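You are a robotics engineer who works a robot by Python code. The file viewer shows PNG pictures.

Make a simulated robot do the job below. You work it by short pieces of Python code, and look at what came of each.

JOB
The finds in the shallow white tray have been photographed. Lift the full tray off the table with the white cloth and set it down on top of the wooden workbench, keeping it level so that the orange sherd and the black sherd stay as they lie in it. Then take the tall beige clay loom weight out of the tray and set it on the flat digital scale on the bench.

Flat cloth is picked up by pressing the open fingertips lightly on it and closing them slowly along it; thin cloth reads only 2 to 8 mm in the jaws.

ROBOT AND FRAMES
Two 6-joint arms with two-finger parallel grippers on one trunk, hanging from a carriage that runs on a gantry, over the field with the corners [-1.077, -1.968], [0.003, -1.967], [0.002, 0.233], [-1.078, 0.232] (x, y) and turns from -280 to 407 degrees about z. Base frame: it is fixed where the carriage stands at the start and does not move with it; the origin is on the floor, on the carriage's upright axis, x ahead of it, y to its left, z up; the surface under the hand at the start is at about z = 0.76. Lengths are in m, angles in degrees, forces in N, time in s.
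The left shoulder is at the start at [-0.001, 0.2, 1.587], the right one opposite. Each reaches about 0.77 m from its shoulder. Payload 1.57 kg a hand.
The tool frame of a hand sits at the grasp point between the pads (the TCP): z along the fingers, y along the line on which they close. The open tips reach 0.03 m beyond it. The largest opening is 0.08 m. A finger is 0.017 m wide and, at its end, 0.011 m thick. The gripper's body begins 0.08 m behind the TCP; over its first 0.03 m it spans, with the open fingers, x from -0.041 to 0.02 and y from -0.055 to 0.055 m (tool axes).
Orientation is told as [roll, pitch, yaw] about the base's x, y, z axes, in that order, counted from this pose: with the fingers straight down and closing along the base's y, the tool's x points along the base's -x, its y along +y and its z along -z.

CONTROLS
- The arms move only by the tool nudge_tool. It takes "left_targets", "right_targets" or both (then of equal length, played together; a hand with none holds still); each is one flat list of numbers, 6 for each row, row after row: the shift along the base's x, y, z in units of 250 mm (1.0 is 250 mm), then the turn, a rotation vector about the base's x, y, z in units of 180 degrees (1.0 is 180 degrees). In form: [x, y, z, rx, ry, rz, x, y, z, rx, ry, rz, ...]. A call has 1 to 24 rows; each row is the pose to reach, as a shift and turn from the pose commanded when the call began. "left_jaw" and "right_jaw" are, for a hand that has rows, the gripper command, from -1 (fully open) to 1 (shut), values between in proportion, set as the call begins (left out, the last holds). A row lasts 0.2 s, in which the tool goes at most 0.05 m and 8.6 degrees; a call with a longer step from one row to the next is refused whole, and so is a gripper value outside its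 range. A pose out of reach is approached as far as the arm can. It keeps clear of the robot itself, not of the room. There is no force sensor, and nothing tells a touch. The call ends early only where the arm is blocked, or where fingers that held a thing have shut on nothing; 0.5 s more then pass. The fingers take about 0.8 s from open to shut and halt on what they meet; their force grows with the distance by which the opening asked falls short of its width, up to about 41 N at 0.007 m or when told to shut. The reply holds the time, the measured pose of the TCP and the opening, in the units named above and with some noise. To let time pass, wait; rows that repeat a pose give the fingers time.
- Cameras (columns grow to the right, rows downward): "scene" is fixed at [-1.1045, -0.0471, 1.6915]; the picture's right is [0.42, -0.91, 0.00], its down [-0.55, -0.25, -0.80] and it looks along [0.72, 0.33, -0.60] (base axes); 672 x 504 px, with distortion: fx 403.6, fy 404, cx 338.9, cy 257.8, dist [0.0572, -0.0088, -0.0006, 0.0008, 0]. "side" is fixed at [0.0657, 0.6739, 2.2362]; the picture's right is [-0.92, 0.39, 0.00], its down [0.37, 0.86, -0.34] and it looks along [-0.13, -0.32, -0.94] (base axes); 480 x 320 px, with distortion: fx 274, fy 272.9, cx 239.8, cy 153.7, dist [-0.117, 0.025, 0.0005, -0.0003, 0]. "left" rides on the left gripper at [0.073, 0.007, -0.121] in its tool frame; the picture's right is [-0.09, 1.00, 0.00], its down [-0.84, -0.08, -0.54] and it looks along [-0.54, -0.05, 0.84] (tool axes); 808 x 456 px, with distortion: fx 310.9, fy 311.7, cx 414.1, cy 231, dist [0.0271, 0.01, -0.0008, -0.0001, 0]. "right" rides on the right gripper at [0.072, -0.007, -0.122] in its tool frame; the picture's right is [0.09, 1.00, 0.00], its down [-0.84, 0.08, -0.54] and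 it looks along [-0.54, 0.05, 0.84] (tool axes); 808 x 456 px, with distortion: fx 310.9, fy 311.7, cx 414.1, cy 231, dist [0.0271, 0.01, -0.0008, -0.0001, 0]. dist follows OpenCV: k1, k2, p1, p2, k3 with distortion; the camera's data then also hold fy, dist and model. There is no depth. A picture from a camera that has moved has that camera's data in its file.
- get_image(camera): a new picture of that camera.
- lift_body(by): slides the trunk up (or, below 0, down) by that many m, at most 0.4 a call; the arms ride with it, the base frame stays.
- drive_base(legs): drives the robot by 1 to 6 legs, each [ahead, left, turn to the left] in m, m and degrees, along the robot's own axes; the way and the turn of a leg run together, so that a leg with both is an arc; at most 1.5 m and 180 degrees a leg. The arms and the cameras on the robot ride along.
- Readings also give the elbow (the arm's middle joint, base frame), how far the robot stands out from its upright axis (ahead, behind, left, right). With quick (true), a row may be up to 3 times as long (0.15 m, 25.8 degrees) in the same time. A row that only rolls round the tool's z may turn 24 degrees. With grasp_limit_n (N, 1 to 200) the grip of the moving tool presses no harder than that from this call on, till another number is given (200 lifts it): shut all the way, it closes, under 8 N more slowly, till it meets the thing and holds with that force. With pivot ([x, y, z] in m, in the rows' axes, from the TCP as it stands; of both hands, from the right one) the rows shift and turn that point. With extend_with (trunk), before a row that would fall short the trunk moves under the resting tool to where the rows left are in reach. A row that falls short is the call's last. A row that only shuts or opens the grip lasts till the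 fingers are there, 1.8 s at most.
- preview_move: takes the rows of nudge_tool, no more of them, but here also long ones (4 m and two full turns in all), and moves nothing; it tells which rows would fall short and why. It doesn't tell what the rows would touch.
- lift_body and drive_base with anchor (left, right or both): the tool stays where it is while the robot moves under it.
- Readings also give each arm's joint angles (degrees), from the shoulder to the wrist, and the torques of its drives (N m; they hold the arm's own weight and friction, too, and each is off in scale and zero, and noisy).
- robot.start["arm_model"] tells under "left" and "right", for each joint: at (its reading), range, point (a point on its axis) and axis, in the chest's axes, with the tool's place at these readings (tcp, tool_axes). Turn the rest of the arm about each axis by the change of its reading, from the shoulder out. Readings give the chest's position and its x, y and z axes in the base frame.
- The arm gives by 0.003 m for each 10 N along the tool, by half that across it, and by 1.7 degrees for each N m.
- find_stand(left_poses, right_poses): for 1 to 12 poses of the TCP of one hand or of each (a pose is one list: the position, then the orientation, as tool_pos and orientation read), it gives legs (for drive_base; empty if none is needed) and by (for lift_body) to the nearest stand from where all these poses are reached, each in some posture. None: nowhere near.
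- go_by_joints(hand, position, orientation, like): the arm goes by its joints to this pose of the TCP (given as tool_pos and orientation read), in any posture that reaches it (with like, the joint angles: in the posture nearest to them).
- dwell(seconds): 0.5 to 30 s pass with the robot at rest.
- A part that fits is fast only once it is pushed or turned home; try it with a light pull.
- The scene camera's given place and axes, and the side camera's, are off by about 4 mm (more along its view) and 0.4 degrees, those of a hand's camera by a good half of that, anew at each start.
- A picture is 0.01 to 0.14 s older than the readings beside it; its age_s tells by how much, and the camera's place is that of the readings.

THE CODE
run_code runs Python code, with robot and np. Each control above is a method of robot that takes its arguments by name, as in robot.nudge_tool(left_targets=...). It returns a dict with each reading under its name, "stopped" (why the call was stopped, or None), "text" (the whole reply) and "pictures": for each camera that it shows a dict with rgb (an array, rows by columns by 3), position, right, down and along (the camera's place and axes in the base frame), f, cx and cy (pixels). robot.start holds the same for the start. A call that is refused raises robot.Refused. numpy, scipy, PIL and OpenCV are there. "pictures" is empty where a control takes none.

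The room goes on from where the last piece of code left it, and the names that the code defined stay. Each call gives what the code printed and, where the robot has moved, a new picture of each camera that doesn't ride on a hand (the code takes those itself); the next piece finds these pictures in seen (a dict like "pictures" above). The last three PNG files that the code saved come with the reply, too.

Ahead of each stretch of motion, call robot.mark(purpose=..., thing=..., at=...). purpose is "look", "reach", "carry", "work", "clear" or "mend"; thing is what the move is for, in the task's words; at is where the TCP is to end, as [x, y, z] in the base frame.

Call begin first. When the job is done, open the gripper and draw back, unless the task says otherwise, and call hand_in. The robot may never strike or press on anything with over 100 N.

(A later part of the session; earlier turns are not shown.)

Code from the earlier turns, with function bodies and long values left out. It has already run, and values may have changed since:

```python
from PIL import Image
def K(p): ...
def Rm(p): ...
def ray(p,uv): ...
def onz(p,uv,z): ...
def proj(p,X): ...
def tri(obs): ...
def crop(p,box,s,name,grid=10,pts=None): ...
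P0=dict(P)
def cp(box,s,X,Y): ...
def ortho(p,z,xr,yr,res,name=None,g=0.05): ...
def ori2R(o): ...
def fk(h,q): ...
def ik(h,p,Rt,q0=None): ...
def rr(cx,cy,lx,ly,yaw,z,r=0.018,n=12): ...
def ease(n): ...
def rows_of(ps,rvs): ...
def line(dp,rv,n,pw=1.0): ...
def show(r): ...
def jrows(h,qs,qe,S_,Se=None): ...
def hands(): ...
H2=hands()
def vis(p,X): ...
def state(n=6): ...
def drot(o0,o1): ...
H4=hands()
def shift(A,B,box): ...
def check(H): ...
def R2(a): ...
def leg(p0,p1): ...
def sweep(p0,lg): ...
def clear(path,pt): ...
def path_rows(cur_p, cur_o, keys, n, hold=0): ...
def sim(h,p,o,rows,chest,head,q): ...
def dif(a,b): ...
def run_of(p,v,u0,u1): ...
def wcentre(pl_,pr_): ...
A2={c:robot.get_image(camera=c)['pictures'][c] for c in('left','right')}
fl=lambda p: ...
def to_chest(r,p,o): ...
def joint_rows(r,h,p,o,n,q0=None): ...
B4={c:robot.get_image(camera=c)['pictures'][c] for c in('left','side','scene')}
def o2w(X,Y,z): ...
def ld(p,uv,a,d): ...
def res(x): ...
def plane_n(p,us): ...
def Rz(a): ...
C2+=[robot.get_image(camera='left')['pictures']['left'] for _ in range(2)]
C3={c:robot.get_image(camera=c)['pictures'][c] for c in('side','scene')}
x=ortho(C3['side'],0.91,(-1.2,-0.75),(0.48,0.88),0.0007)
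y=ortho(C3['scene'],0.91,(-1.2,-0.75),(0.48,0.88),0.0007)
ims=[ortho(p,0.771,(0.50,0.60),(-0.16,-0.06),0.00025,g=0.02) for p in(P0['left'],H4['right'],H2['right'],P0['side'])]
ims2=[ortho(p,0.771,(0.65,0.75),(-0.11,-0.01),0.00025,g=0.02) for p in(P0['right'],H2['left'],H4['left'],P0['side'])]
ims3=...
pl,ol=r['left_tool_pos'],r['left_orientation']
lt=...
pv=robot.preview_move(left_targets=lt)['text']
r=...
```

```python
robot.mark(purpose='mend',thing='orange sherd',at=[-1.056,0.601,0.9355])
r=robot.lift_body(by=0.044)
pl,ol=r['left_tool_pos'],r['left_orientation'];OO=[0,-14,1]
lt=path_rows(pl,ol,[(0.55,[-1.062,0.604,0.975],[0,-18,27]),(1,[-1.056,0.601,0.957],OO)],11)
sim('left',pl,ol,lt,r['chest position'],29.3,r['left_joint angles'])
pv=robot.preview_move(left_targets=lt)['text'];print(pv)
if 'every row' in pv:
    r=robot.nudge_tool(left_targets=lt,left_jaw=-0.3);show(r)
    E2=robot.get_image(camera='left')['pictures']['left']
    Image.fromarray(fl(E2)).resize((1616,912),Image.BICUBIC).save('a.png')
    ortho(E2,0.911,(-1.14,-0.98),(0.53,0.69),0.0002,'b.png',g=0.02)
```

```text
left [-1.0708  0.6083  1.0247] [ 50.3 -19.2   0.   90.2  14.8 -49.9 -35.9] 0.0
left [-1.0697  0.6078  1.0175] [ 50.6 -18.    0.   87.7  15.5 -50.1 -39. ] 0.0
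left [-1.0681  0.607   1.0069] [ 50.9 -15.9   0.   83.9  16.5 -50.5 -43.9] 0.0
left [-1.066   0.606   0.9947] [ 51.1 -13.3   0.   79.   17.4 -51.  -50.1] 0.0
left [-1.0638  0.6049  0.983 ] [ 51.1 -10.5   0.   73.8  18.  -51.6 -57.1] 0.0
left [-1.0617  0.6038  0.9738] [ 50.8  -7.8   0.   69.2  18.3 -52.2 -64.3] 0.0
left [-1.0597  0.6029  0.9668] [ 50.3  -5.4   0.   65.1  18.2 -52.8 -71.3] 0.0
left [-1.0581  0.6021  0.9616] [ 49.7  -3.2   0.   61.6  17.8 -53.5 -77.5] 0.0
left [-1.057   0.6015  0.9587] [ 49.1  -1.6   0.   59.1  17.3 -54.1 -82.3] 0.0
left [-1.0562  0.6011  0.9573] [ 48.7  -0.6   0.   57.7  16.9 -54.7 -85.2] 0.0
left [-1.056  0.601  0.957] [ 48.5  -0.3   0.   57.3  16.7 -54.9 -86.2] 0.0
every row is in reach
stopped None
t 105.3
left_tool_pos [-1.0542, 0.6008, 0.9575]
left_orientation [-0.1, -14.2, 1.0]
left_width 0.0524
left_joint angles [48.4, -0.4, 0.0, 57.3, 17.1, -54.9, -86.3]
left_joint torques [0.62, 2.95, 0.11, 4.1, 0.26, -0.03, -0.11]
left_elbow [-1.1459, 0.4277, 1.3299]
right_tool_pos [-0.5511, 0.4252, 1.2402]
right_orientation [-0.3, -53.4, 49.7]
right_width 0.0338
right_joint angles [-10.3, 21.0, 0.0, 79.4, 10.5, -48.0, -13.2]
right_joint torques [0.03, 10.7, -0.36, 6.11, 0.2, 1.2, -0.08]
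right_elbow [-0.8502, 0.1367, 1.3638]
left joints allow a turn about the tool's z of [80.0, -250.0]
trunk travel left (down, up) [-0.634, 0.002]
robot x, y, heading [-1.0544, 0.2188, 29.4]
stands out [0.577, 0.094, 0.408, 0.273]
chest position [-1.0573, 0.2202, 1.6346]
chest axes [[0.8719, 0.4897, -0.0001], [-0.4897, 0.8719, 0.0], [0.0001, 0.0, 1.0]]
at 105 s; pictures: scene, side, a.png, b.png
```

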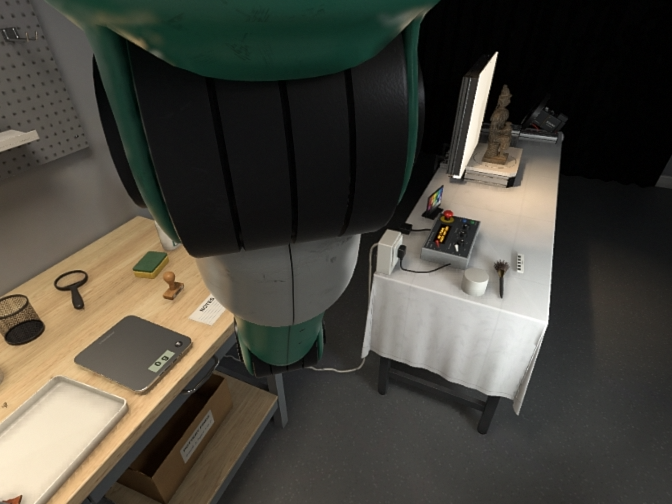

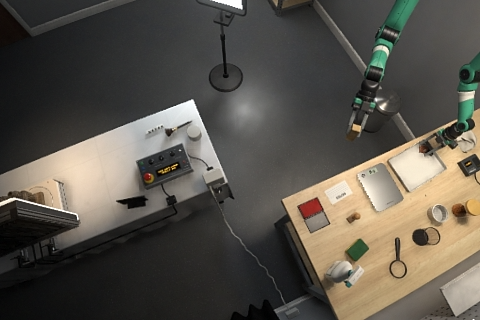

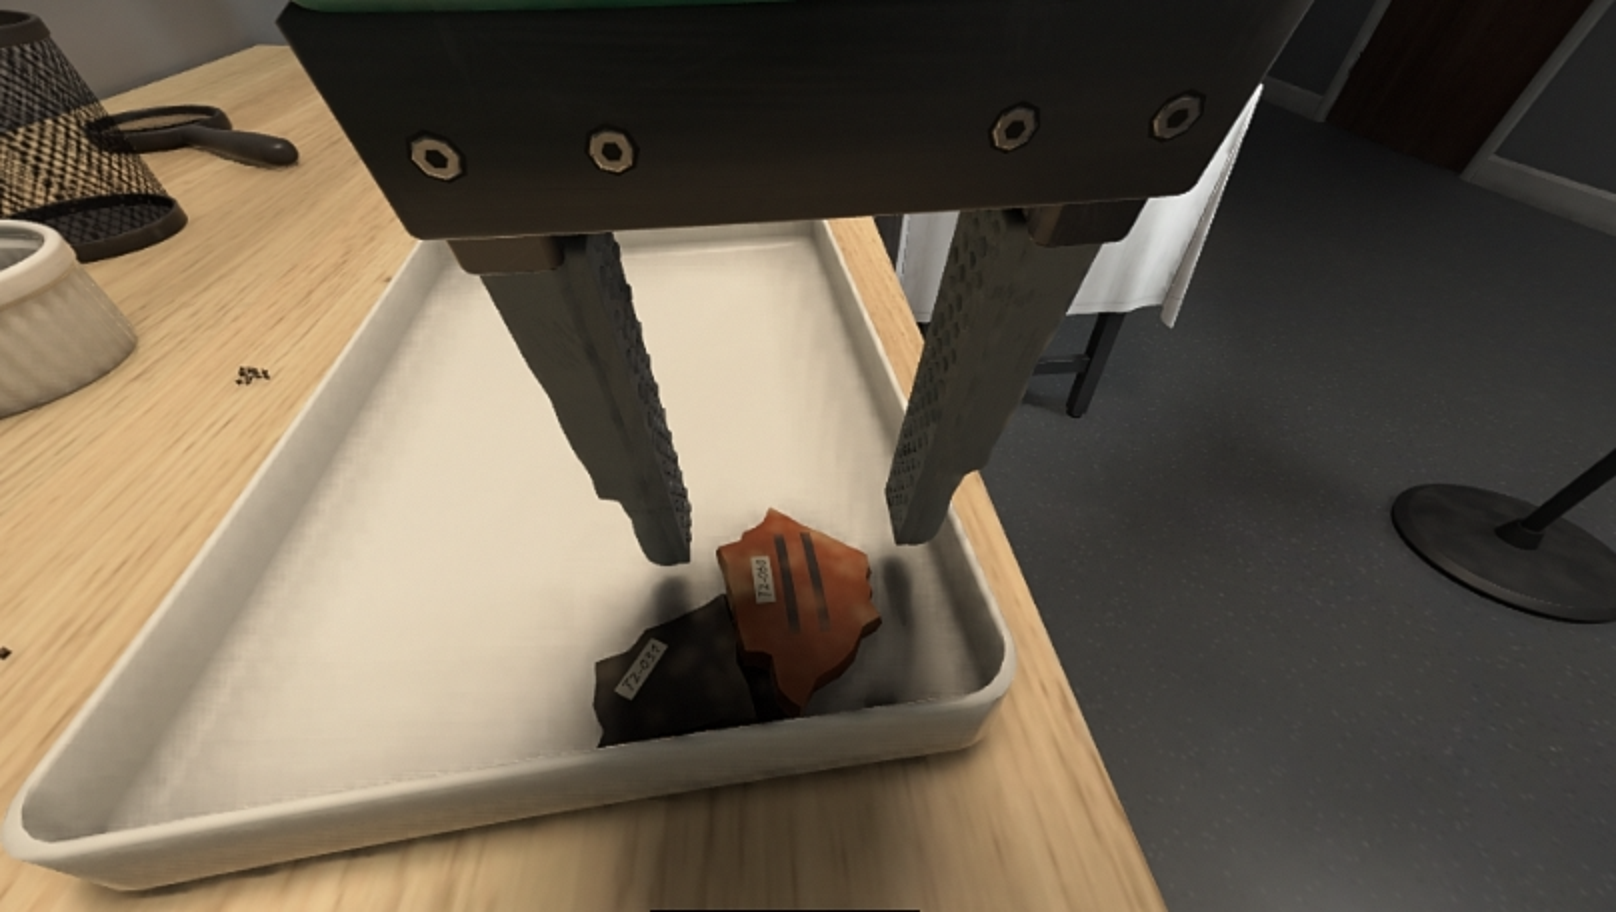

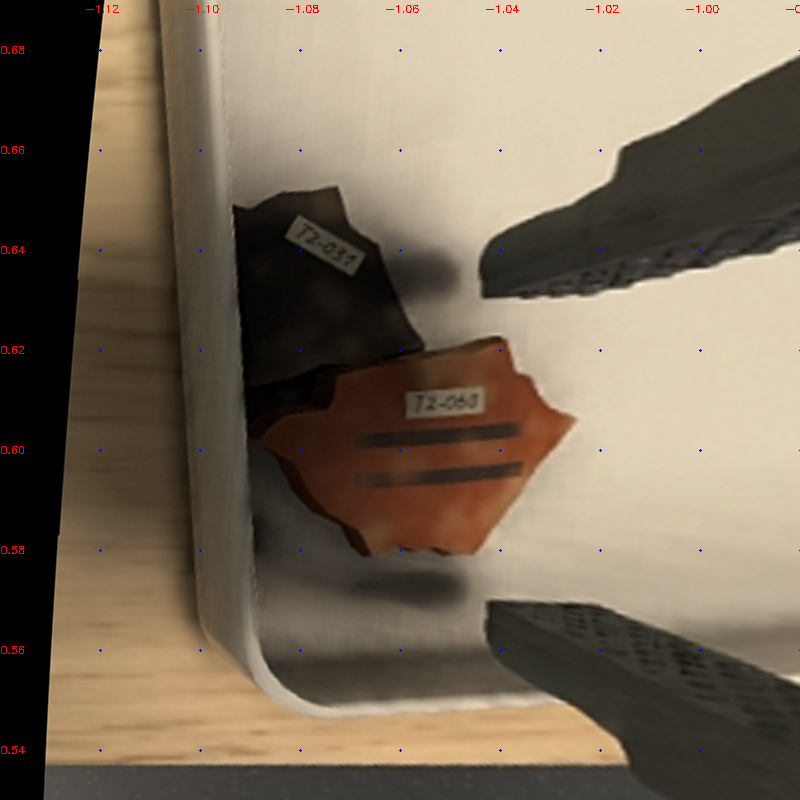

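```python
r=robot.nudge_tool(left_targets=line([0.002,0,-0.022],[0,0,-3],5));print(r['stopped'],r['left_tool_pos'],r['left_orientation'],r['left_joint angles'],r['left_joint torques'])
E3=robot.get_image(camera='left')['pictures']['left']
r=robot.nudge_tool(left_targets=[0]*6,left_jaw=1,grasp_limit_n=10);show(r)
E4=robot.get_image(camera='left')['pictures']['left']
Image.fromarray(np.vstack([fl(E3)[150:400,200:600],fl(E4)[150:400,200:600]])).resize((1000,1250),Image.BICUBIC).save('a.png')
ortho(E4,0.911,(-1.14,-0.98),(0.53,0.69),0.0002,'b.png',g=0.02);
```

```text
None [-1.0521, 0.6014, 0.936] [-0.2, -14.2, -2.0] [48.1, 5.2, 0.0, 42.8, 19.3, -47.2, -92.5] [-0.12, 4.18, 0.08, 2.79, 0.27, 0.09, 0.0]
stopped None
t 107.9
left_tool_pos [-1.0524, 0.6013, 0.9359]
left_orientation [-0.2, -14.2, -2.0]
left_width 0.0436
left_joint angles [48.2, 5.2, 0.0, 42.8, 19.3, -47.2, -92.6]
left_joint torques [0.26, 3.6, 0.09, 3.23, 0.26, -0.01, -0.05]
left_elbow [-1.1387, 0.4556, 1.337]
right_tool_pos [-0.5511, 0.4251, 1.2402]
right_orientation [-0.4, -53.4, 49.8]
right_width 0.0338
right_joint angles [-10.3, 21.0, 0.0, 79.4, 10.5, -48.0, -13.2]
right_joint torques [0.08, 10.61, -0.45, 6.14, 0.19, 1.22, -0.06]
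right_elbow [-0.8502, 0.1367, 1.3638]
left joints allow a turn about the tool's z of [80.0, -260.0]
trunk travel left (down, up) [-0.634, 0.002]
robot x, y, heading [-1.0544, 0.2188, 29.4]
stands out [0.577, 0.094, 0.413, 0.273]
chest position [-1.0572, 0.2202, 1.6346]
chest axes [[0.8719, 0.4897, -0.0001], [-0.4897, 0.8719, 0.0], [0.0001, 0.0, 1.0]]
at 108 s; pictures: scene, side, a.png, b.png
```

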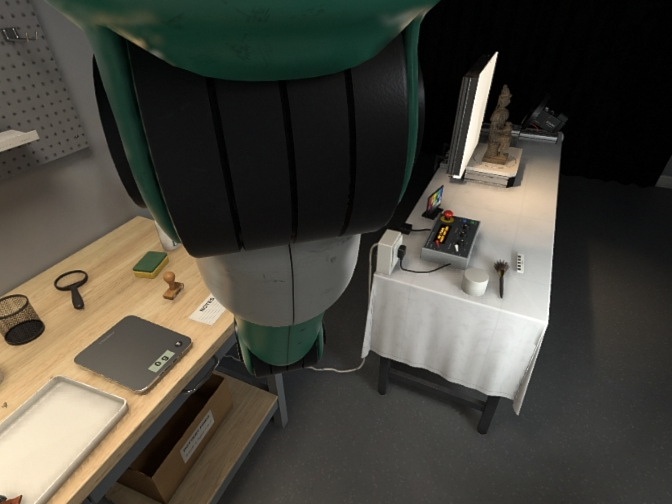

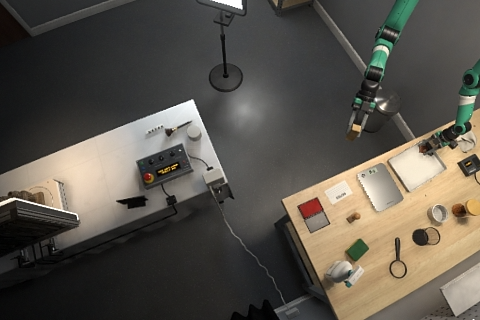

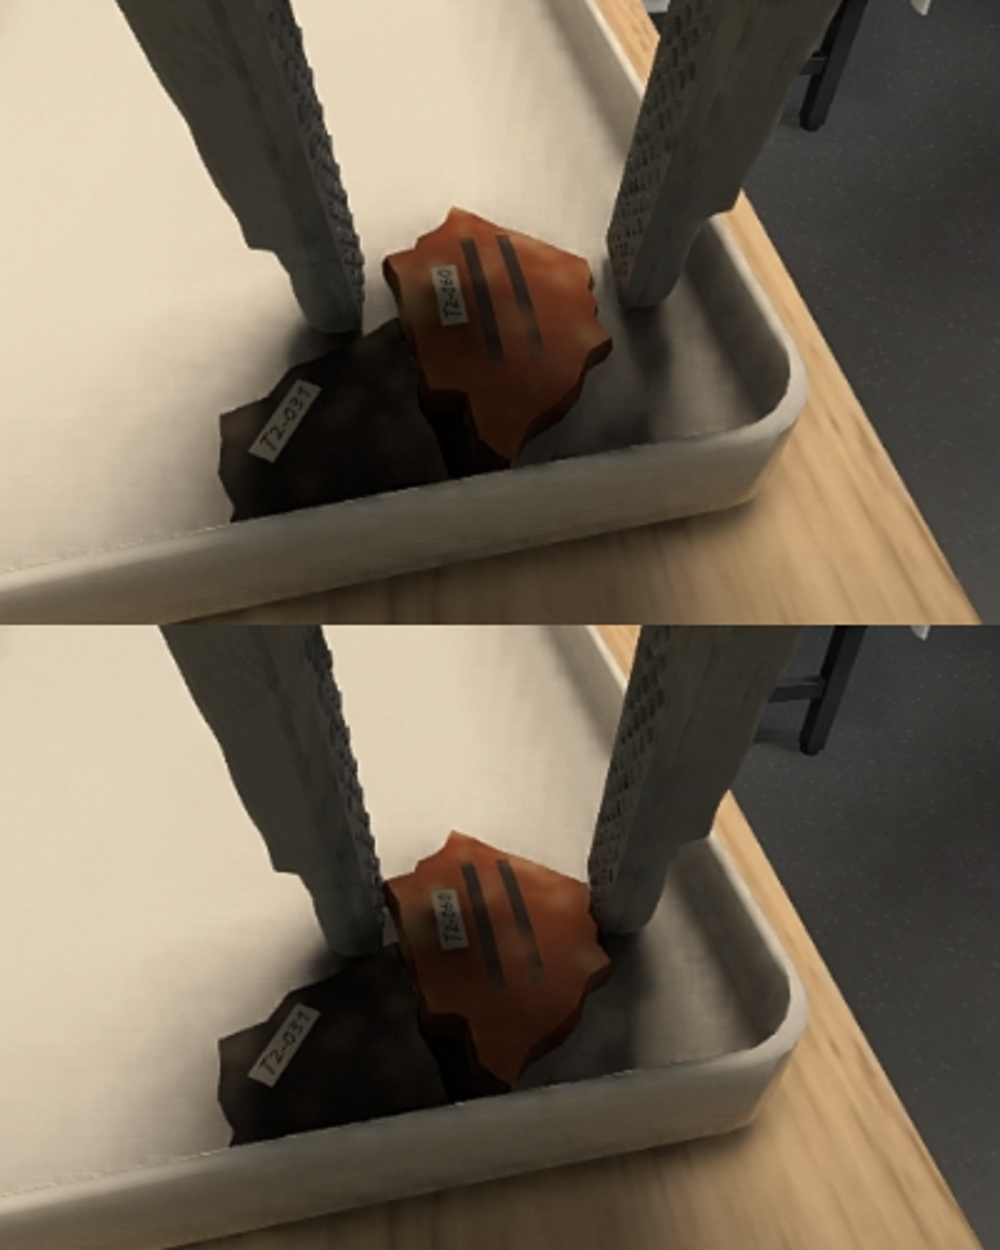

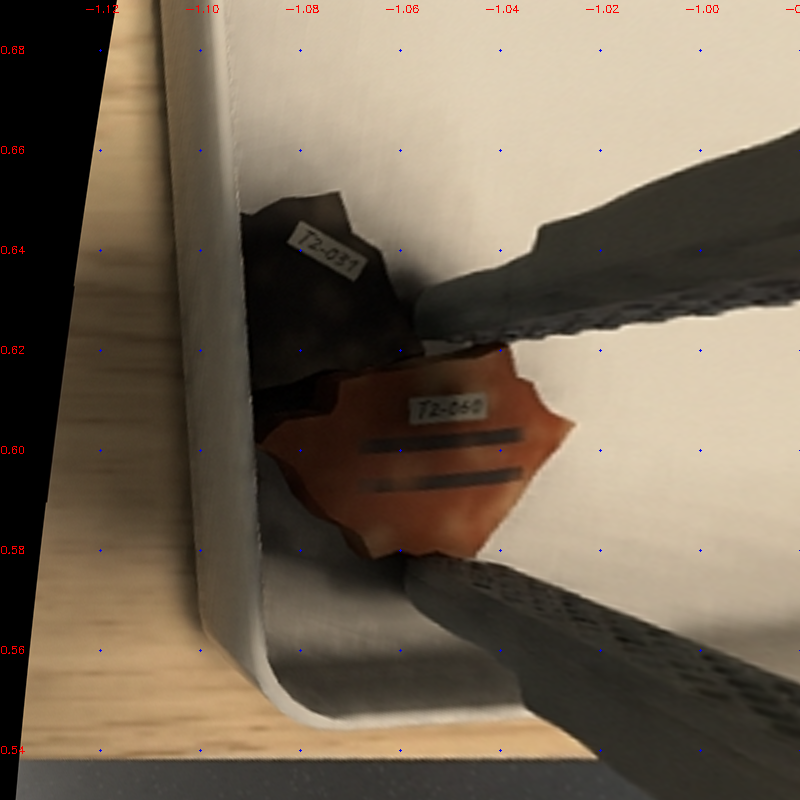

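```python
pl,ol=np.array(r['left_tool_pos']),r['left_orientation']
lt=path_rows(pl,ol,[(0.35,pl+[0.028,0.004,0.010],ol),(0.72,pl+[0.034,0.030,0.014],ol),(1,pl+[0.021,0.036,0.013],ol)],10)
sim('left',pl,ol,lt,r['chest position'],29.3,r['left_joint angles'])
pv=robot.preview_move(left_targets=lt)['text'];print(pv)
if 'every row' in pv:
    robot.mark(purpose='mend',thing='orange sherd',at=[float(v) for v in pl+[0.021,0.036,0]])
    r=robot.nudge_tool(left_targets=lt);print(r['stopped'],r['left_tool_pos'],r['left_width'],r['chest position'])
    E5=robot.get_image(camera='left')['pictures']['left']
    if not r['stopped'] and r['left_width']>0.038: r=robot.lift_body(by=-0.013)
    show(r)
    E6=robot.get_image(camera='left')['pictures']['left']
    Image.fromarray(np.vstack([fl(E5)[150:456,150:650],fl(E6)[150:456,150:650]])).resize((1000,1224),Image.BICUBIC).save('a.png')
    ortho(E6,0.911,(-1.14,-0.98),(0.53,0.69),0.0002,'b.png',g=0.02);
```

```text
left [-1.0497  0.6013  0.9368] [ 47.3   5.5   0.   42.7  19.2 -47.2 -91.6] 0.0
left [-1.0422  0.6017  0.9393] [ 45.4   5.4   0.   43.9  18.9 -47.7 -89.3] 0.0
left [-1.0322  0.6029  0.9427] [ 43.    5.4   0.   45.1  18.5 -48.3 -86.4] 0.0
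left [-1.0245  0.6052  0.9458] [ 41.3   5.7   0.   45.7  18.2 -48.8 -84.4] 0.0
left [-1.0208  0.6145  0.9482] [ 41.2   7.6   0.   43.8  18.2 -48.8 -84.3] 0.0
left [-1.0186  0.6279  0.9497] [ 41.8  10.9   0.   39.5  18.5 -47.9 -85.3] 0.0
left [-1.0196  0.6336  0.9499] [ 42.4  12.4   0.   37.1  18.8 -47.2 -86.3] 0.0
left [-1.0249  0.6364  0.9496] [ 43.7  12.9   0.   36.3  18.9 -47.2 -87.7] 0.0
left [-1.0296  0.6372  0.9491] [ 44.8  12.9   0.   36.1  19.  -47.3 -88.9] 0.0
left [-1.0314  0.6373  0.9489] [ 45.2  12.8   0.   36.1  19.  -47.3 -89.3] 0.0
every row is in reach
None [-1.0316, 0.6378, 0.9497] 0.0436 [-1.0573, 0.2202, 1.6346]
stopped None
t 111.2
left_tool_pos [-1.0317, 0.6381, 0.9361]
left_orientation [-0.1, -14.3, -2.0]
left_width 0.0436
left_joint angles [45.4, 12.4, 0.0, 36.8, 19.0, -47.7, -89.4]
left_joint torques [0.42, 4.68, 0.13, 2.53, 0.28, 0.02, -0.12]
left_elbow [-1.128, 0.4877, 1.3328]
right_tool_pos [-0.5514, 0.4247, 1.2268]
right_orientation [-0.3, -53.4, 49.8]
right_width 0.0338
right_joint angles [-10.3, 21.0, 0.0, 79.6, 10.5, -48.1, -13.2]
right_joint torques [-0.04, 10.33, -0.39, 5.92, 0.21, 1.31, -0.1]
right_elbow [-0.8501, 0.1359, 1.3508]
trunk travel left (down, up) [-0.621, 0.015]
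robot x, y, heading [-1.0544, 0.2188, 29.4]
stands out [0.577, 0.094, 0.435, 0.273]
chest position [-1.0559, 0.2211, 1.6219]
chest axes [[0.8719, 0.4897, -0.0001], [-0.4897, 0.8719, 0.0002], [0.0002, -0.0001, 1.0]]
at 111 s; pictures: scene, side, a.png, b.png
```

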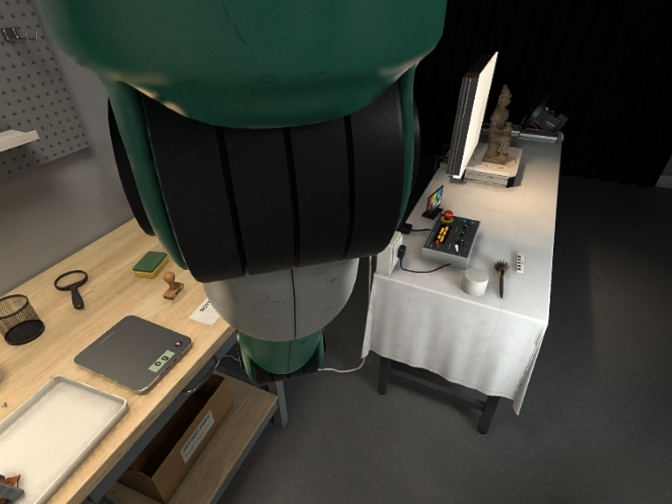

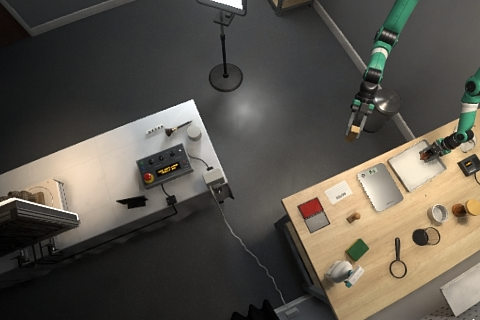

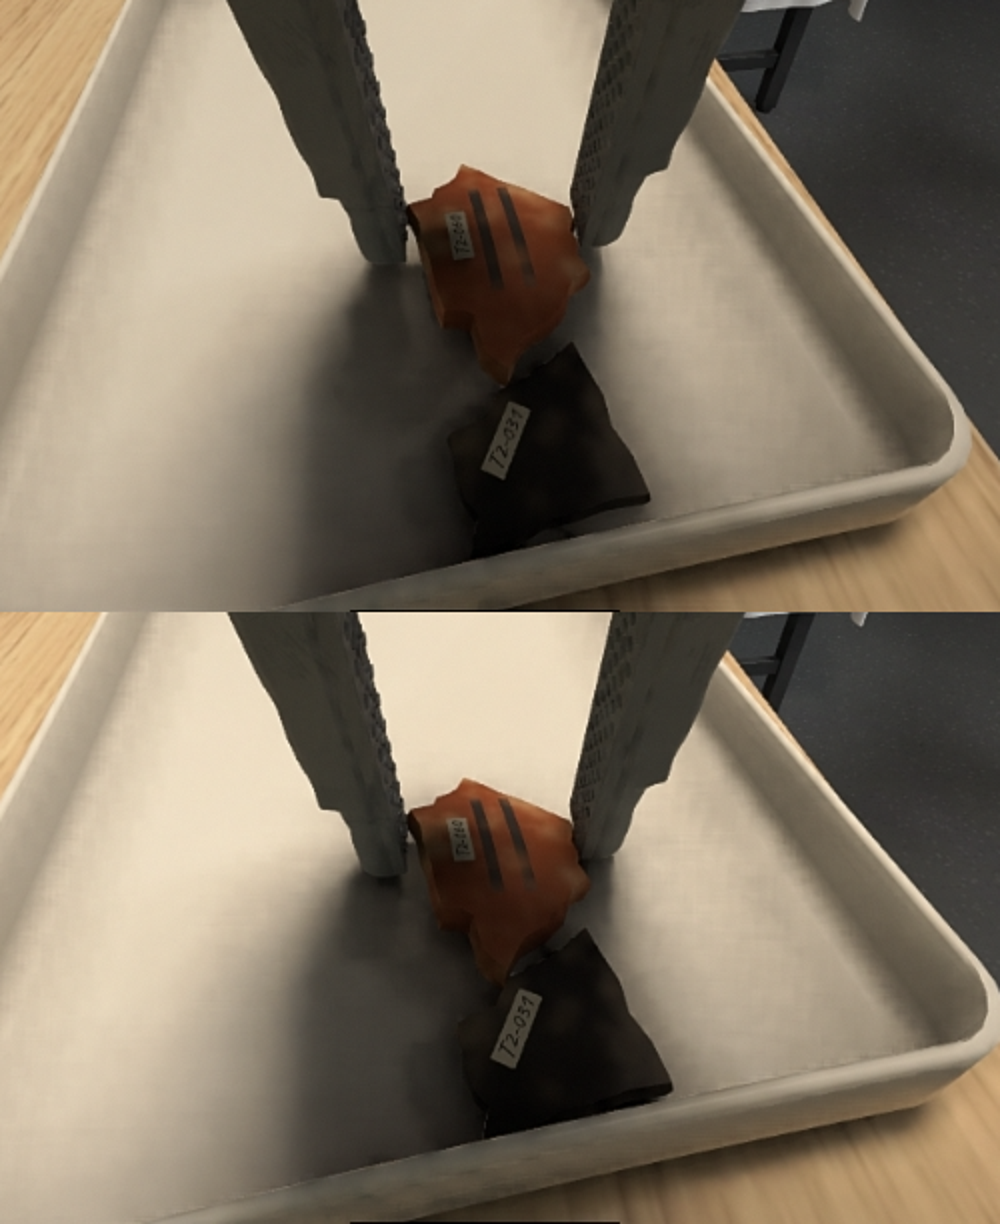

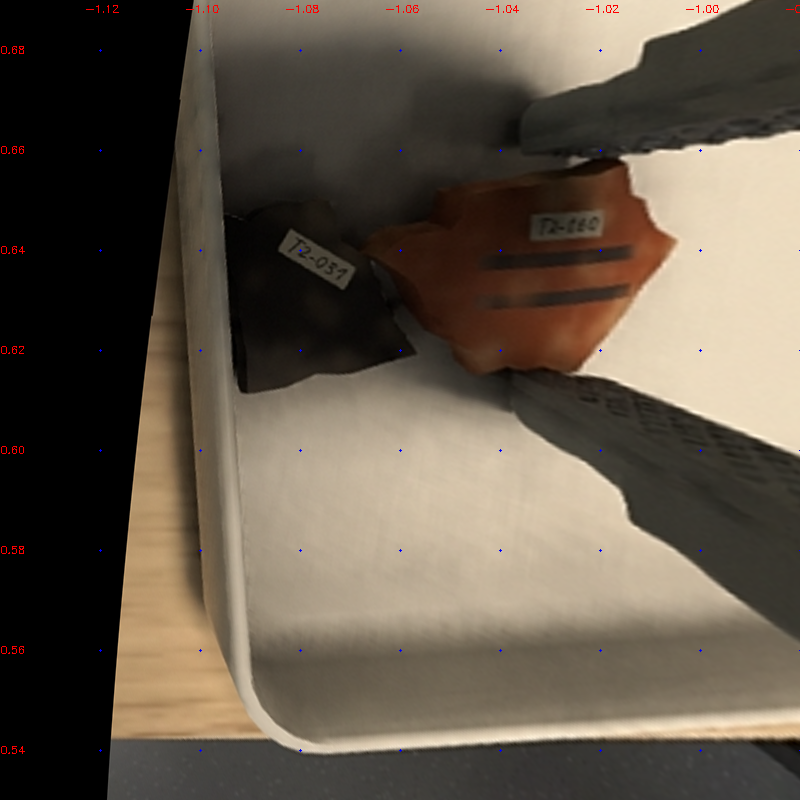

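```python
robot.mark(purpose='mend',thing='black sherd',at=[-1.0845,0.6315,0.9355])
r=robot.nudge_tool(left_targets=[0]*6,left_jaw=-0.45);print(r['left_width'])
pl,ol=np.array(r['left_tool_pos']),r['left_orientation'];OB=[0,-12,11]
lt=path_rows(pl,ol,[(0.5,[-1.060,0.635,0.941],[0,-13,6]),(1,[-1.0845,0.6315,0.9355],OB)],7)
sim('left',pl,ol,lt,r['chest position'],29.3,r['left_joint angles'])
pv=robot.preview_move(left_targets=lt)['text'];print(pv)
if 'every row' in pv:
    r=robot.nudge_tool(left_targets=lt);print(r['stopped'],r['left_tool_pos'],r['left_orientation'])
    E7=robot.get_image(camera='left')['pictures']['left']
    r=robot.nudge_tool(left_targets=[0]*6,left_jaw=1,grasp_limit_n=10);show(r)
    E8=robot.get_image(camera='left')['pictures']['left']
    Image.fromarray(np.vstack([fl(E7)[100:406,150:650],fl(E8)[100:406,150:650]])).resize((1000,1224),Image.BICUBIC).save('a.png')
    ortho(E8,0.911,(-1.14,-0.98),(0.53,0.69),0.0002,'b.png',g=0.02);
```

```text
0.0578
left [-1.035   0.637   0.9366] [ 46.1  11.5   0.   38.4  18.6 -48.2 -88.8] 0.0
left [-1.043   0.6365  0.9389] [ 47.4   9.4   0.   42.6  17.6 -49.9 -86.4] 0.0
left [-1.0541  0.6356  0.9407] [ 49.2   7.3   0.   46.5  16.4 -51.2 -84.1] 0.0
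left [-1.0657  0.6344  0.9407] [ 51.3   5.9   0.   48.6  15.6 -51.8 -82.7] 0.0
left [-1.0757  0.633   0.9389] [ 53.2   5.2   0.   48.9  15.1 -51.5 -82.2] 0.0
left [-1.0822  0.6319  0.9365] [ 54.5   5.1   0.   48.4  15.  -50.9 -82.3] 0.0
left [-1.0845  0.6315  0.9355] [ 54.9   5.2   0.   48.   14.9 -50.6 -82.5] 0.0
every row is in reach
None [-1.0841, 0.6316, 0.9373] [0.0, -11.8, 10.9]
stopped None
t 115.6
left_tool_pos [-1.084, 0.6319, 0.9371]
left_orientation [0.0, -11.8, 10.9]
left_width 0.0367
left_joint angles [54.5, 5.0, 0.0, 48.5, 14.6, -51.0, -81.9]
left_joint torques [0.4, 4.01, 0.04, 3.7, 0.23, 0.02, -0.08]
left_elbow [-1.1493, 0.4555, 1.3224]
right_tool_pos [-0.5514, 0.4245, 1.2265]
right_orientation [-0.3, -53.3, 49.8]
right_width 0.0338
right_joint angles [-10.3, 21.0, 0.0, 79.5, 10.5, -48.1, -13.2]
right_joint torques [-0.02, 10.63, -0.34, 6.17, 0.18, 1.23, -0.06]
right_elbow [-0.8501, 0.1359, 1.3508]
left joints allow a turn about the tool's z of [90.0, -250.0]
trunk travel left (down, up) [-0.621, 0.015]
robot x, y, heading [-1.0544, 0.2188, 29.4]
stands out [0.577, 0.094, 0.437, 0.273]
chest position [-1.0559, 0.221, 1.6219]
chest axes [[0.8719, 0.4897, -0.0001], [-0.4897, 0.8719, 0.0], [0.0001, 0.0, 1.0]]
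at 116 s; pictures: scene, side, a.png, b.png
```

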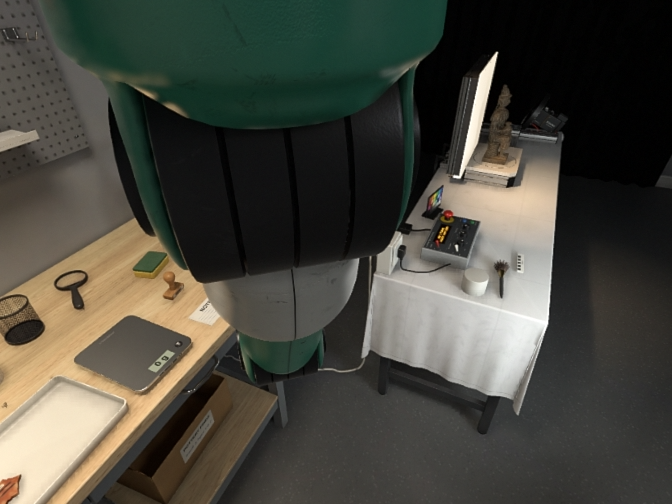

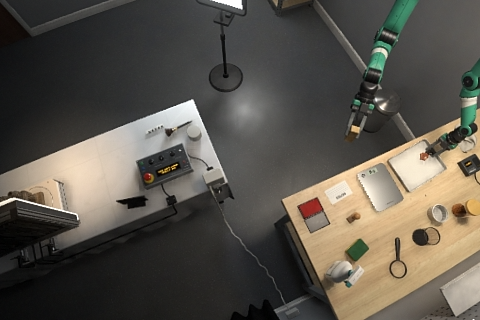

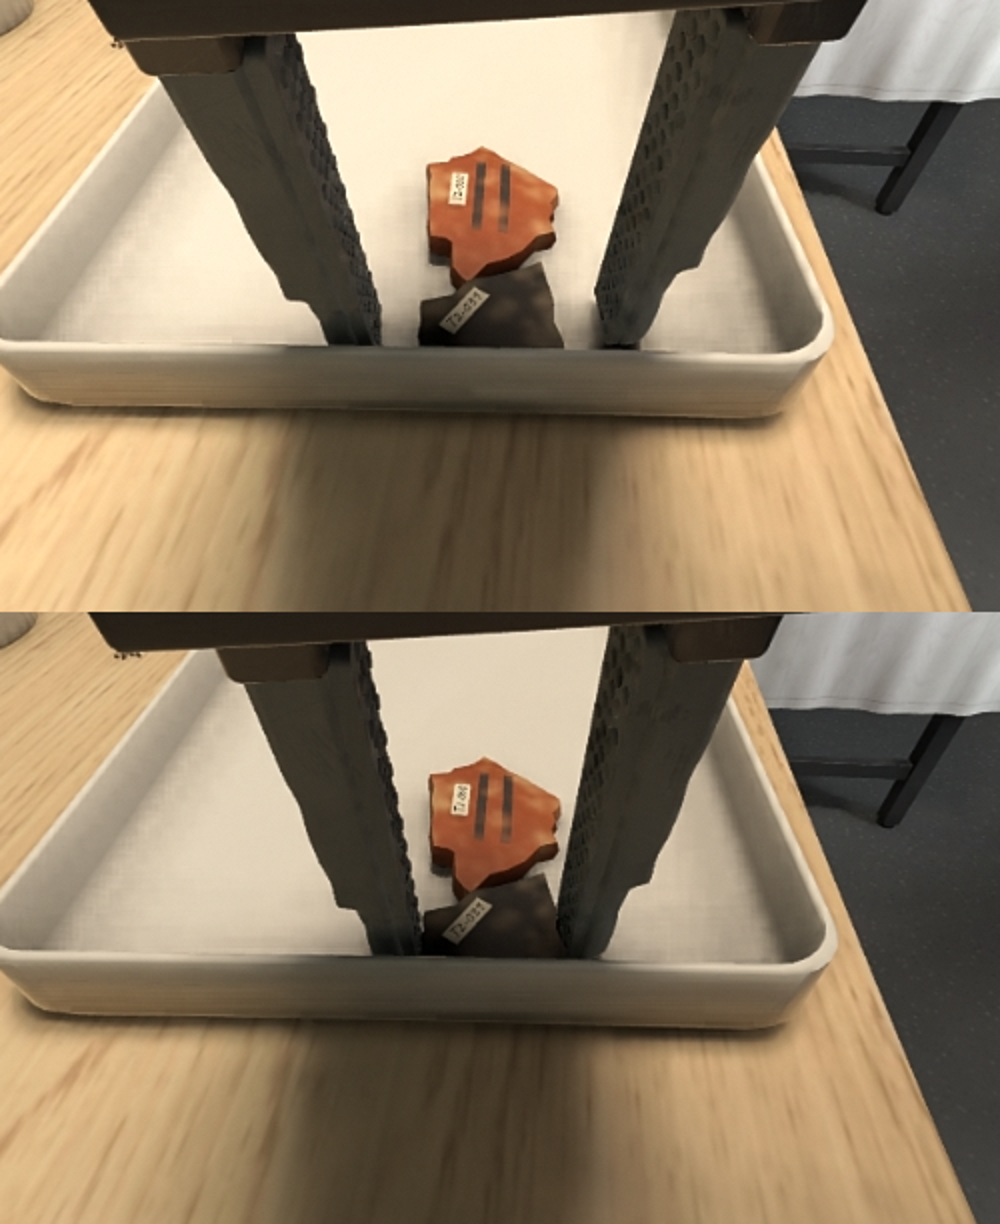

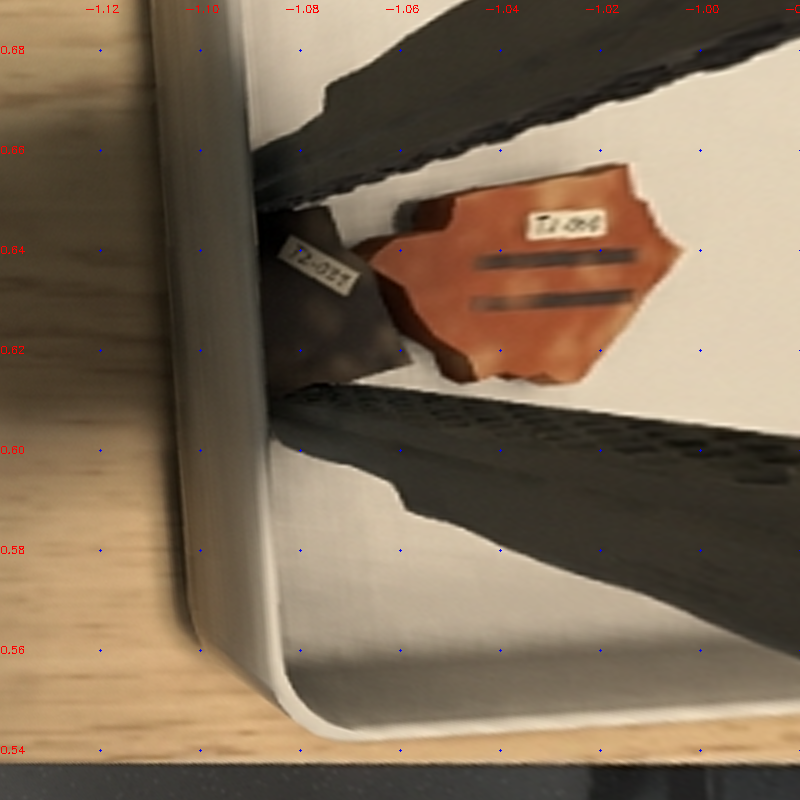

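```python
pl,ol=np.array(r['left_tool_pos']),r['left_orientation']
lt=path_rows(pl,ol,[(0.14,pl+[0,0,0.018],[5,-12,11]),(0.3,pl+[0.025,0.012,0.032],[7,-13,18]),(0.65,[-0.985,0.668,0.978],[3,-13,32]),(1,[-0.899,0.692,pl[2]+0.059],[0,-11.8,44])],15)
sim('left',pl,ol,lt,r['chest position'],29.3,r['left_joint angles'])
pv=robot.preview_move(left_targets=lt)['text'];print(pv)
if 'every row' in pv:
    robot.mark(purpose='mend',thing='black sherd',at=[-0.899,0.692,0.937])
    r=robot.nudge_tool(left_targets=lt);print(r['stopped'],r['left_tool_pos'],r['left_width'],r['chest position'])
    E9=robot.get_image(camera='left')['pictures']['left']
    if not r['stopped'] and abs(r['left_width']-0.0367)<0.003 and abs(r['left_tool_pos'][0]+0.899)<0.005: r=robot.lift_body(by=-0.0585)
    show(r)
    E10=robot.get_image(camera='left')['pictures']['left']
    Image.fromarray(np.vstack([fl(E9),fl(E10)])).save('a.png')
    ortho(E10,0.912,(-0.98,-0.80),(0.61,0.79),0.0002,'b.png',g=0.02);
```

```text
left [-1.084   0.6319  0.9387] [ 54.5   4.1   0.   50.5  14.3 -51.5 -81.5] 0.0
left [-1.084   0.6319  0.9433] [ 54.1   2.1   0.   54.6  13.6 -52.1 -80.5] 0.0
left [-1.084   0.6319  0.9501] [ 53.5  -0.6   0.   59.9  12.7 -52.5 -78.9] 0.0
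left [-1.0829  0.6325  0.9578] [ 52.8  -2.9   0.   64.6  12.  -53.  -76.5] 0.0
left [-1.069   0.6394  0.966 ] [ 48.6  -3.6   0.   67.5  10.1 -52.3 -67. ] 0.0
left [-1.0507  0.6471  0.9708] [ 43.7  -2.5   0.   67.5   8.  -51.9 -56.5] 0.0
left [-1.0301  0.6542  0.9734] [ 39.2   0.    0.   65.5   6.4 -52.1 -47.1] 0.0
left [-1.0072  0.6613  0.9754] [ 35.1   3.5   0.   62.    5.4 -52.4 -38.4] 0.0
left [-0.984   0.6683  0.9782] [ 31.4   7.3   0.   58.    4.5 -52.5 -30.5] 0.0
left [-0.9617  0.6749  0.982 ] [ 28.1  11.1   0.   53.8   3.5 -52.4 -23.4] 0.0
left [-0.9412  0.6807  0.9862] [ 25.5  15.    0.   49.3   2.8 -52.  -17.5] 0.0
left [-0.9237  0.6855  0.9902] [ 23.4  18.6   0.   44.8   2.3 -51.3 -12.9] 0.0
left [-0.9103  0.689   0.9933] [ 22.   21.7   0.   40.5   1.9 -50.3  -9.7] 0.0
left [-0.9019  0.6913  0.9954] [ 21.1  23.9   0.   37.3   1.7 -49.4  -7.7] 0.0
left [-0.899   0.692   0.9961] [ 20.8  24.7   0.   36.    1.7 -49.   -7.1] 0.0
every row is in reach
None [-0.8981, 0.6922, 0.9941] 0.0364 [-1.0559, 0.221, 1.6219]
stopped None
t 120.3
left_tool_pos [-0.8985, 0.6914, 0.9358]
left_orientation [0.1, -11.8, 43.7]
left_width 0.0364
left_joint angles [20.5, 25.4, 0.0, 34.3, 1.6, -47.9, -7.0]
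left_joint torques [0.3, 7.21, 0.05, 3.86, 0.1, 0.25, -0.09]
left_elbow [-1.0515, 0.5188, 1.3037]
right_tool_pos [-0.5512, 0.4262, 1.1702]
right_orientation [-0.3, -53.3, 49.8]
right_width 0.0338
right_joint angles [-10.3, 21.0, 0.0, 79.7, 10.4, -48.2, -13.1]
right_joint torques [-0.04, 10.98, -0.34, 5.82, 0.17, 1.23, -0.07]
right_elbow [-0.8505, 0.1374, 1.2932]
trunk travel left (down, up) [-0.563, 0.073]
robot x, y, heading [-1.0544, 0.2188, 29.4]
stands out [0.577, 0.094, 0.373, 0.273]
chest position [-1.0575, 0.222, 1.5625]
chest axes [[0.8719, 0.4897, 0.0], [-0.4897, 0.8719, 0.0], [0.0, 0.0, 1.0]]
at 120 s; pictures: scene, side, a.png, b.png
```

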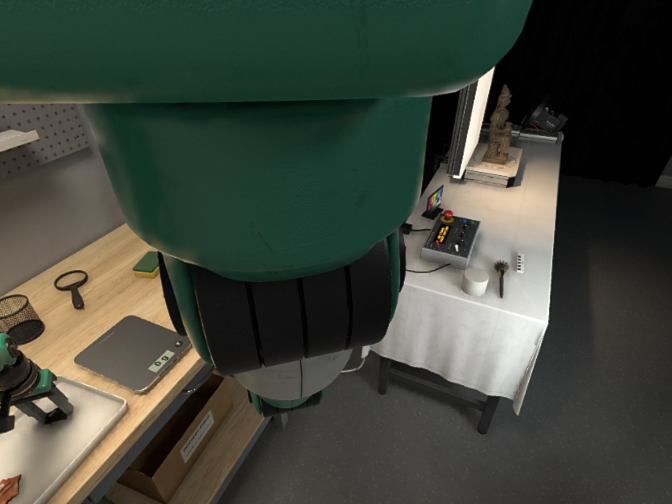

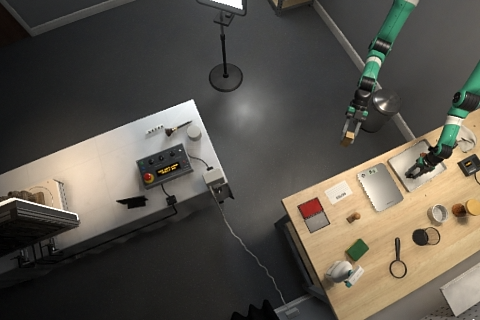

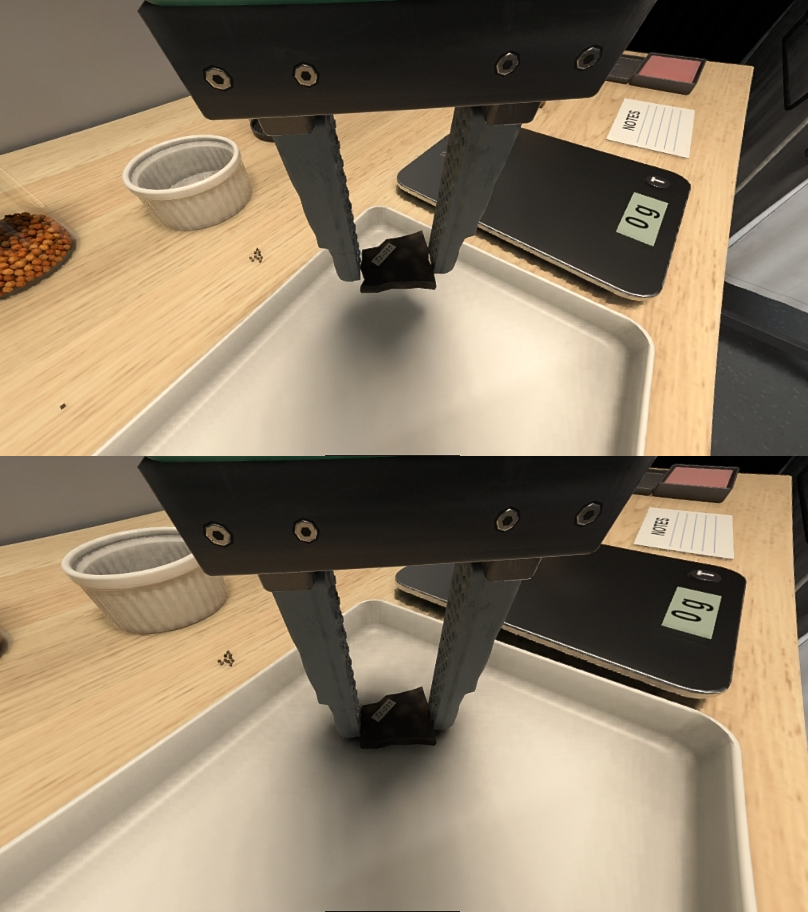

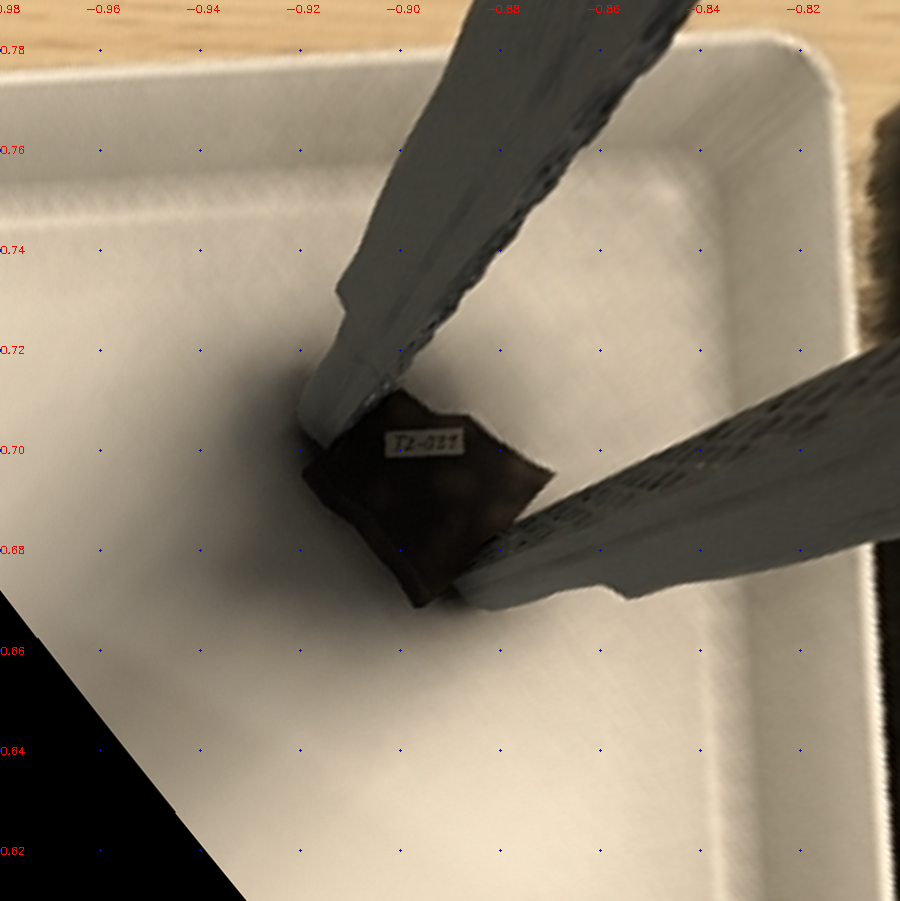

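```python
robot.mark(purpose='clear',thing='black sherd',at=[-0.809,0.637,1.13])
r=robot.nudge_tool(left_targets=[0]*6,left_jaw=-0.6);print(r['left_width'])
pl,ol=np.array(r['left_tool_pos']),r['left_orientation']
lt=path_rows(pl,ol,[(0.2,pl+[0,0,0.03],[0,-18,43]),(0.55,[-0.865,0.672,1.04],[0,-34,37]),(1,[-0.809,0.637,1.13],[0,-52,29.4])],12)
sim('left',pl,ol,lt,r['chest position'],29.3,r['left_joint angles'])
pv=robot.preview_move(left_targets=lt)['text'];print(pv)
if 'every row' in pv:
    r=robot.nudge_tool(left_targets=lt);print(r['stopped'],r['left_tool_pos'])
    F1={c:robot.get_image(camera=c)['pictures'][c] for c in('side','scene')}
    if not r['stopped']:
        robot.mark(purpose='carry',thing='tall beige clay loom weight',at=[-0.71,0.682,0.971])
        rel=to_chest(r,r['right_tool_pos'],r['right_orientation'])[0][:2];tgt=np.array([-0.71,0.682])-R2(66.5)@rel;print(tgt)
        r=robot.drive_base(legs=[leg(r['robot x, y, heading'],[tgt[0]+0.002,tgt[1]-0.002,67])])
    show(r);F2=hands()
    Image.fromarray(np.vstack([fl(F2['left']),fl(F2['right'])])).save('h.png')
    x=ortho(F1['side'],0.912,(-1.2,-0.75),(0.48,0.88),0.0007);y=ortho(P0['side'],0.772,(0.39,0.84),(-0.275,0.125),0.0007)
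    Image.fromarray(np.hstack([x[:570],y[:570]])).save('b.png')
```

```text
0.0636
left [-0.8986  0.6914  0.938 ] [ 20.4  23.8   0.   37.8   1.5 -49.5  -6.9] 0.0
left [-0.8986  0.6914  0.9448] [ 20.5  20.7   0.   44.9   1.7 -52.   -7.1] 0.0
left [-0.8986  0.6914  0.9569] [ 20.8  16.5   0.   54.4   2.2 -54.9  -7.8] 0.0
left [-0.8974  0.6907  0.975 ] [ 21.1  11.7   0.   65.1   3.2 -57.   -9.1] 0.0
left [-0.887   0.6848  1.0005] [ 20.    6.8   0.   76.1   4.5 -57.7 -10.3] 0.0
left [-0.8708  0.6754  1.0294] [ 18.    2.7   0.   85.5   5.9 -56.9 -11.2] 0.0
left [-0.8562  0.6667  1.0563] [ 16.2  -0.3   0.   92.4   7.2 -55.5 -11.9] 0.0
left [-0.8419  0.6579  1.0807] [ 14.3  -2.3   0.   97.6   8.3 -53.7 -12.3] 0.0
left [-0.8288  0.6497  1.1014] [ 12.4  -3.6   0.  101.2   9.  -52.  -12.4] 0.0
left [-0.8183  0.6429  1.117 ] [ 10.9  -4.3   0.  103.6   9.5 -50.6 -12.3] 0.0
left [-0.8114  0.6385  1.1267] [  9.8  -4.6   0.  104.9   9.7 -49.7 -12.2] 0.0
left [-0.809  0.637  1.13 ] [  9.5  -4.6   0.  105.3   9.7 -49.4 -12.2] 0.0
left hand would fall short: row 4, 5, 6 (row 4: joint 5 at its end (1 is at the shoulder); short by 0.011 m and 2.0 degrees; another posture of the arm reaches the last pose; with extend_with the robot looks for a place from which the rows are in reach)
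at 121 s; pictures: scene, side
```

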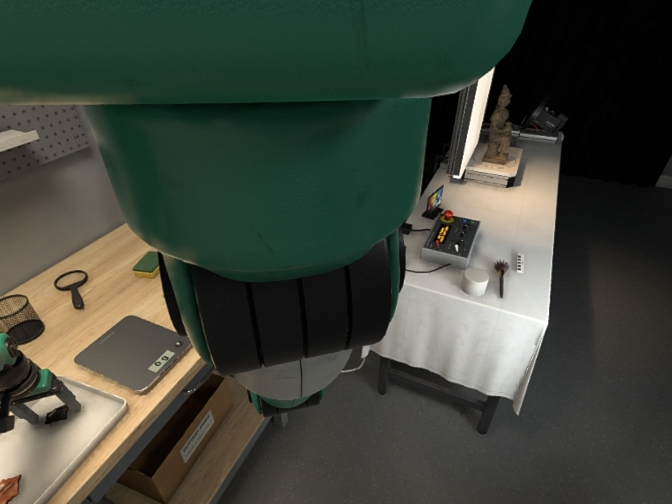

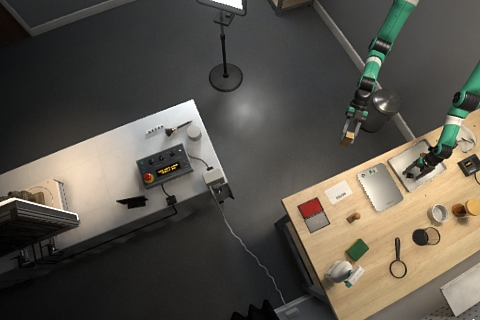

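```python
lt=path_rows(pl,ol,[(0.2,pl+[0,0,0.03],[0,-23,43]),(0.55,[-0.865,0.672,1.04],[0,-39,37]),(1,[-0.809,0.637,1.13],[0,-52,29.4])],12)
pv=robot.preview_move(left_targets=lt)['text'];print(pv)
if 'every row' in pv:
    r=robot.nudge_tool(left_targets=lt);print(r['stopped'],r['left_tool_pos'])
    F1={c:robot.get_image(camera=c)['pictures'][c] for c in('side','scene')}
    if not r['stopped']:
        robot.mark(purpose='carry',thing='tall beige clay loom weight',at=[-0.71,0.682,0.971])
        rel=to_chest(r,r['right_tool_pos'],r['right_orientation'])[0][:2];tgt=np.array([-0.71,0.682])-R2(66.5)@rel;print(tgt)
        r=robot.drive_base(legs=[leg(r['robot x, y, heading'],[tgt[0]+0.002,tgt[1]-0.002,67])])
    show(r);F2=hands()
    Image.fromarray(np.vstack([fl(F2['left']),fl(F2['right'])])).save('h.png')
    x=ortho(F1['side'],0.912,(-1.2,-0.75),(0.48,0.88),0.0007);y=ortho(P0['side'],0.772,(0.39,0.84),(-0.275,0.125),0.0007)
    Image.fromarray(np.hstack([x[:570],y[:570]])).save('b.png')
    crop(A2['left'],(0,40,200,240),5,'c.png')
```

```text
every row is in reach
None [-0.8087, 0.6363, 1.1313]
[-0.9913  0.2153]
stopped None
t 126.2
left_tool_pos [-1.054, 0.6954, 1.1311]
left_orientation [-0.6, -51.9, 68.4]
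left_width 0.0636
left_joint angles [9.7, -4.6, 0.0, 105.3, 10.1, -49.6, -12.2]
left_joint torques [0.08, 4.08, 0.11, 6.59, 0.14, 0.68, 0.01]
left_elbow [-1.1722, 0.3007, 1.2566]
right_tool_pos [-0.7203, 0.6882, 1.1694]
right_orientation [-0.4, -53.3, 88.2]
right_width 0.0338
right_joint angles [-10.3, 21.0, 0.0, 79.6, 10.5, -48.1, -13.1]
right_joint torques [0.06, 10.33, -0.43, 6.3, 0.17, 1.31, -0.06]
right_elbow [-0.7746, 0.2764, 1.2915]
trunk travel left (down, up) [-0.563, 0.073]
robot x, y, heading [-0.9888, 0.2168, 67.9]
stands out [0.577, 0.094, 0.288, 0.273]
chest position [-0.9905, 0.2159, 1.5632]
chest axes [[0.3784, 0.9257, -0.0002], [-0.9257, 0.3784, 0.0001], [0.0001, 0.0002, 1.0]]
at 126 s; pictures: scene, side, h.png, b.png, c.png
```

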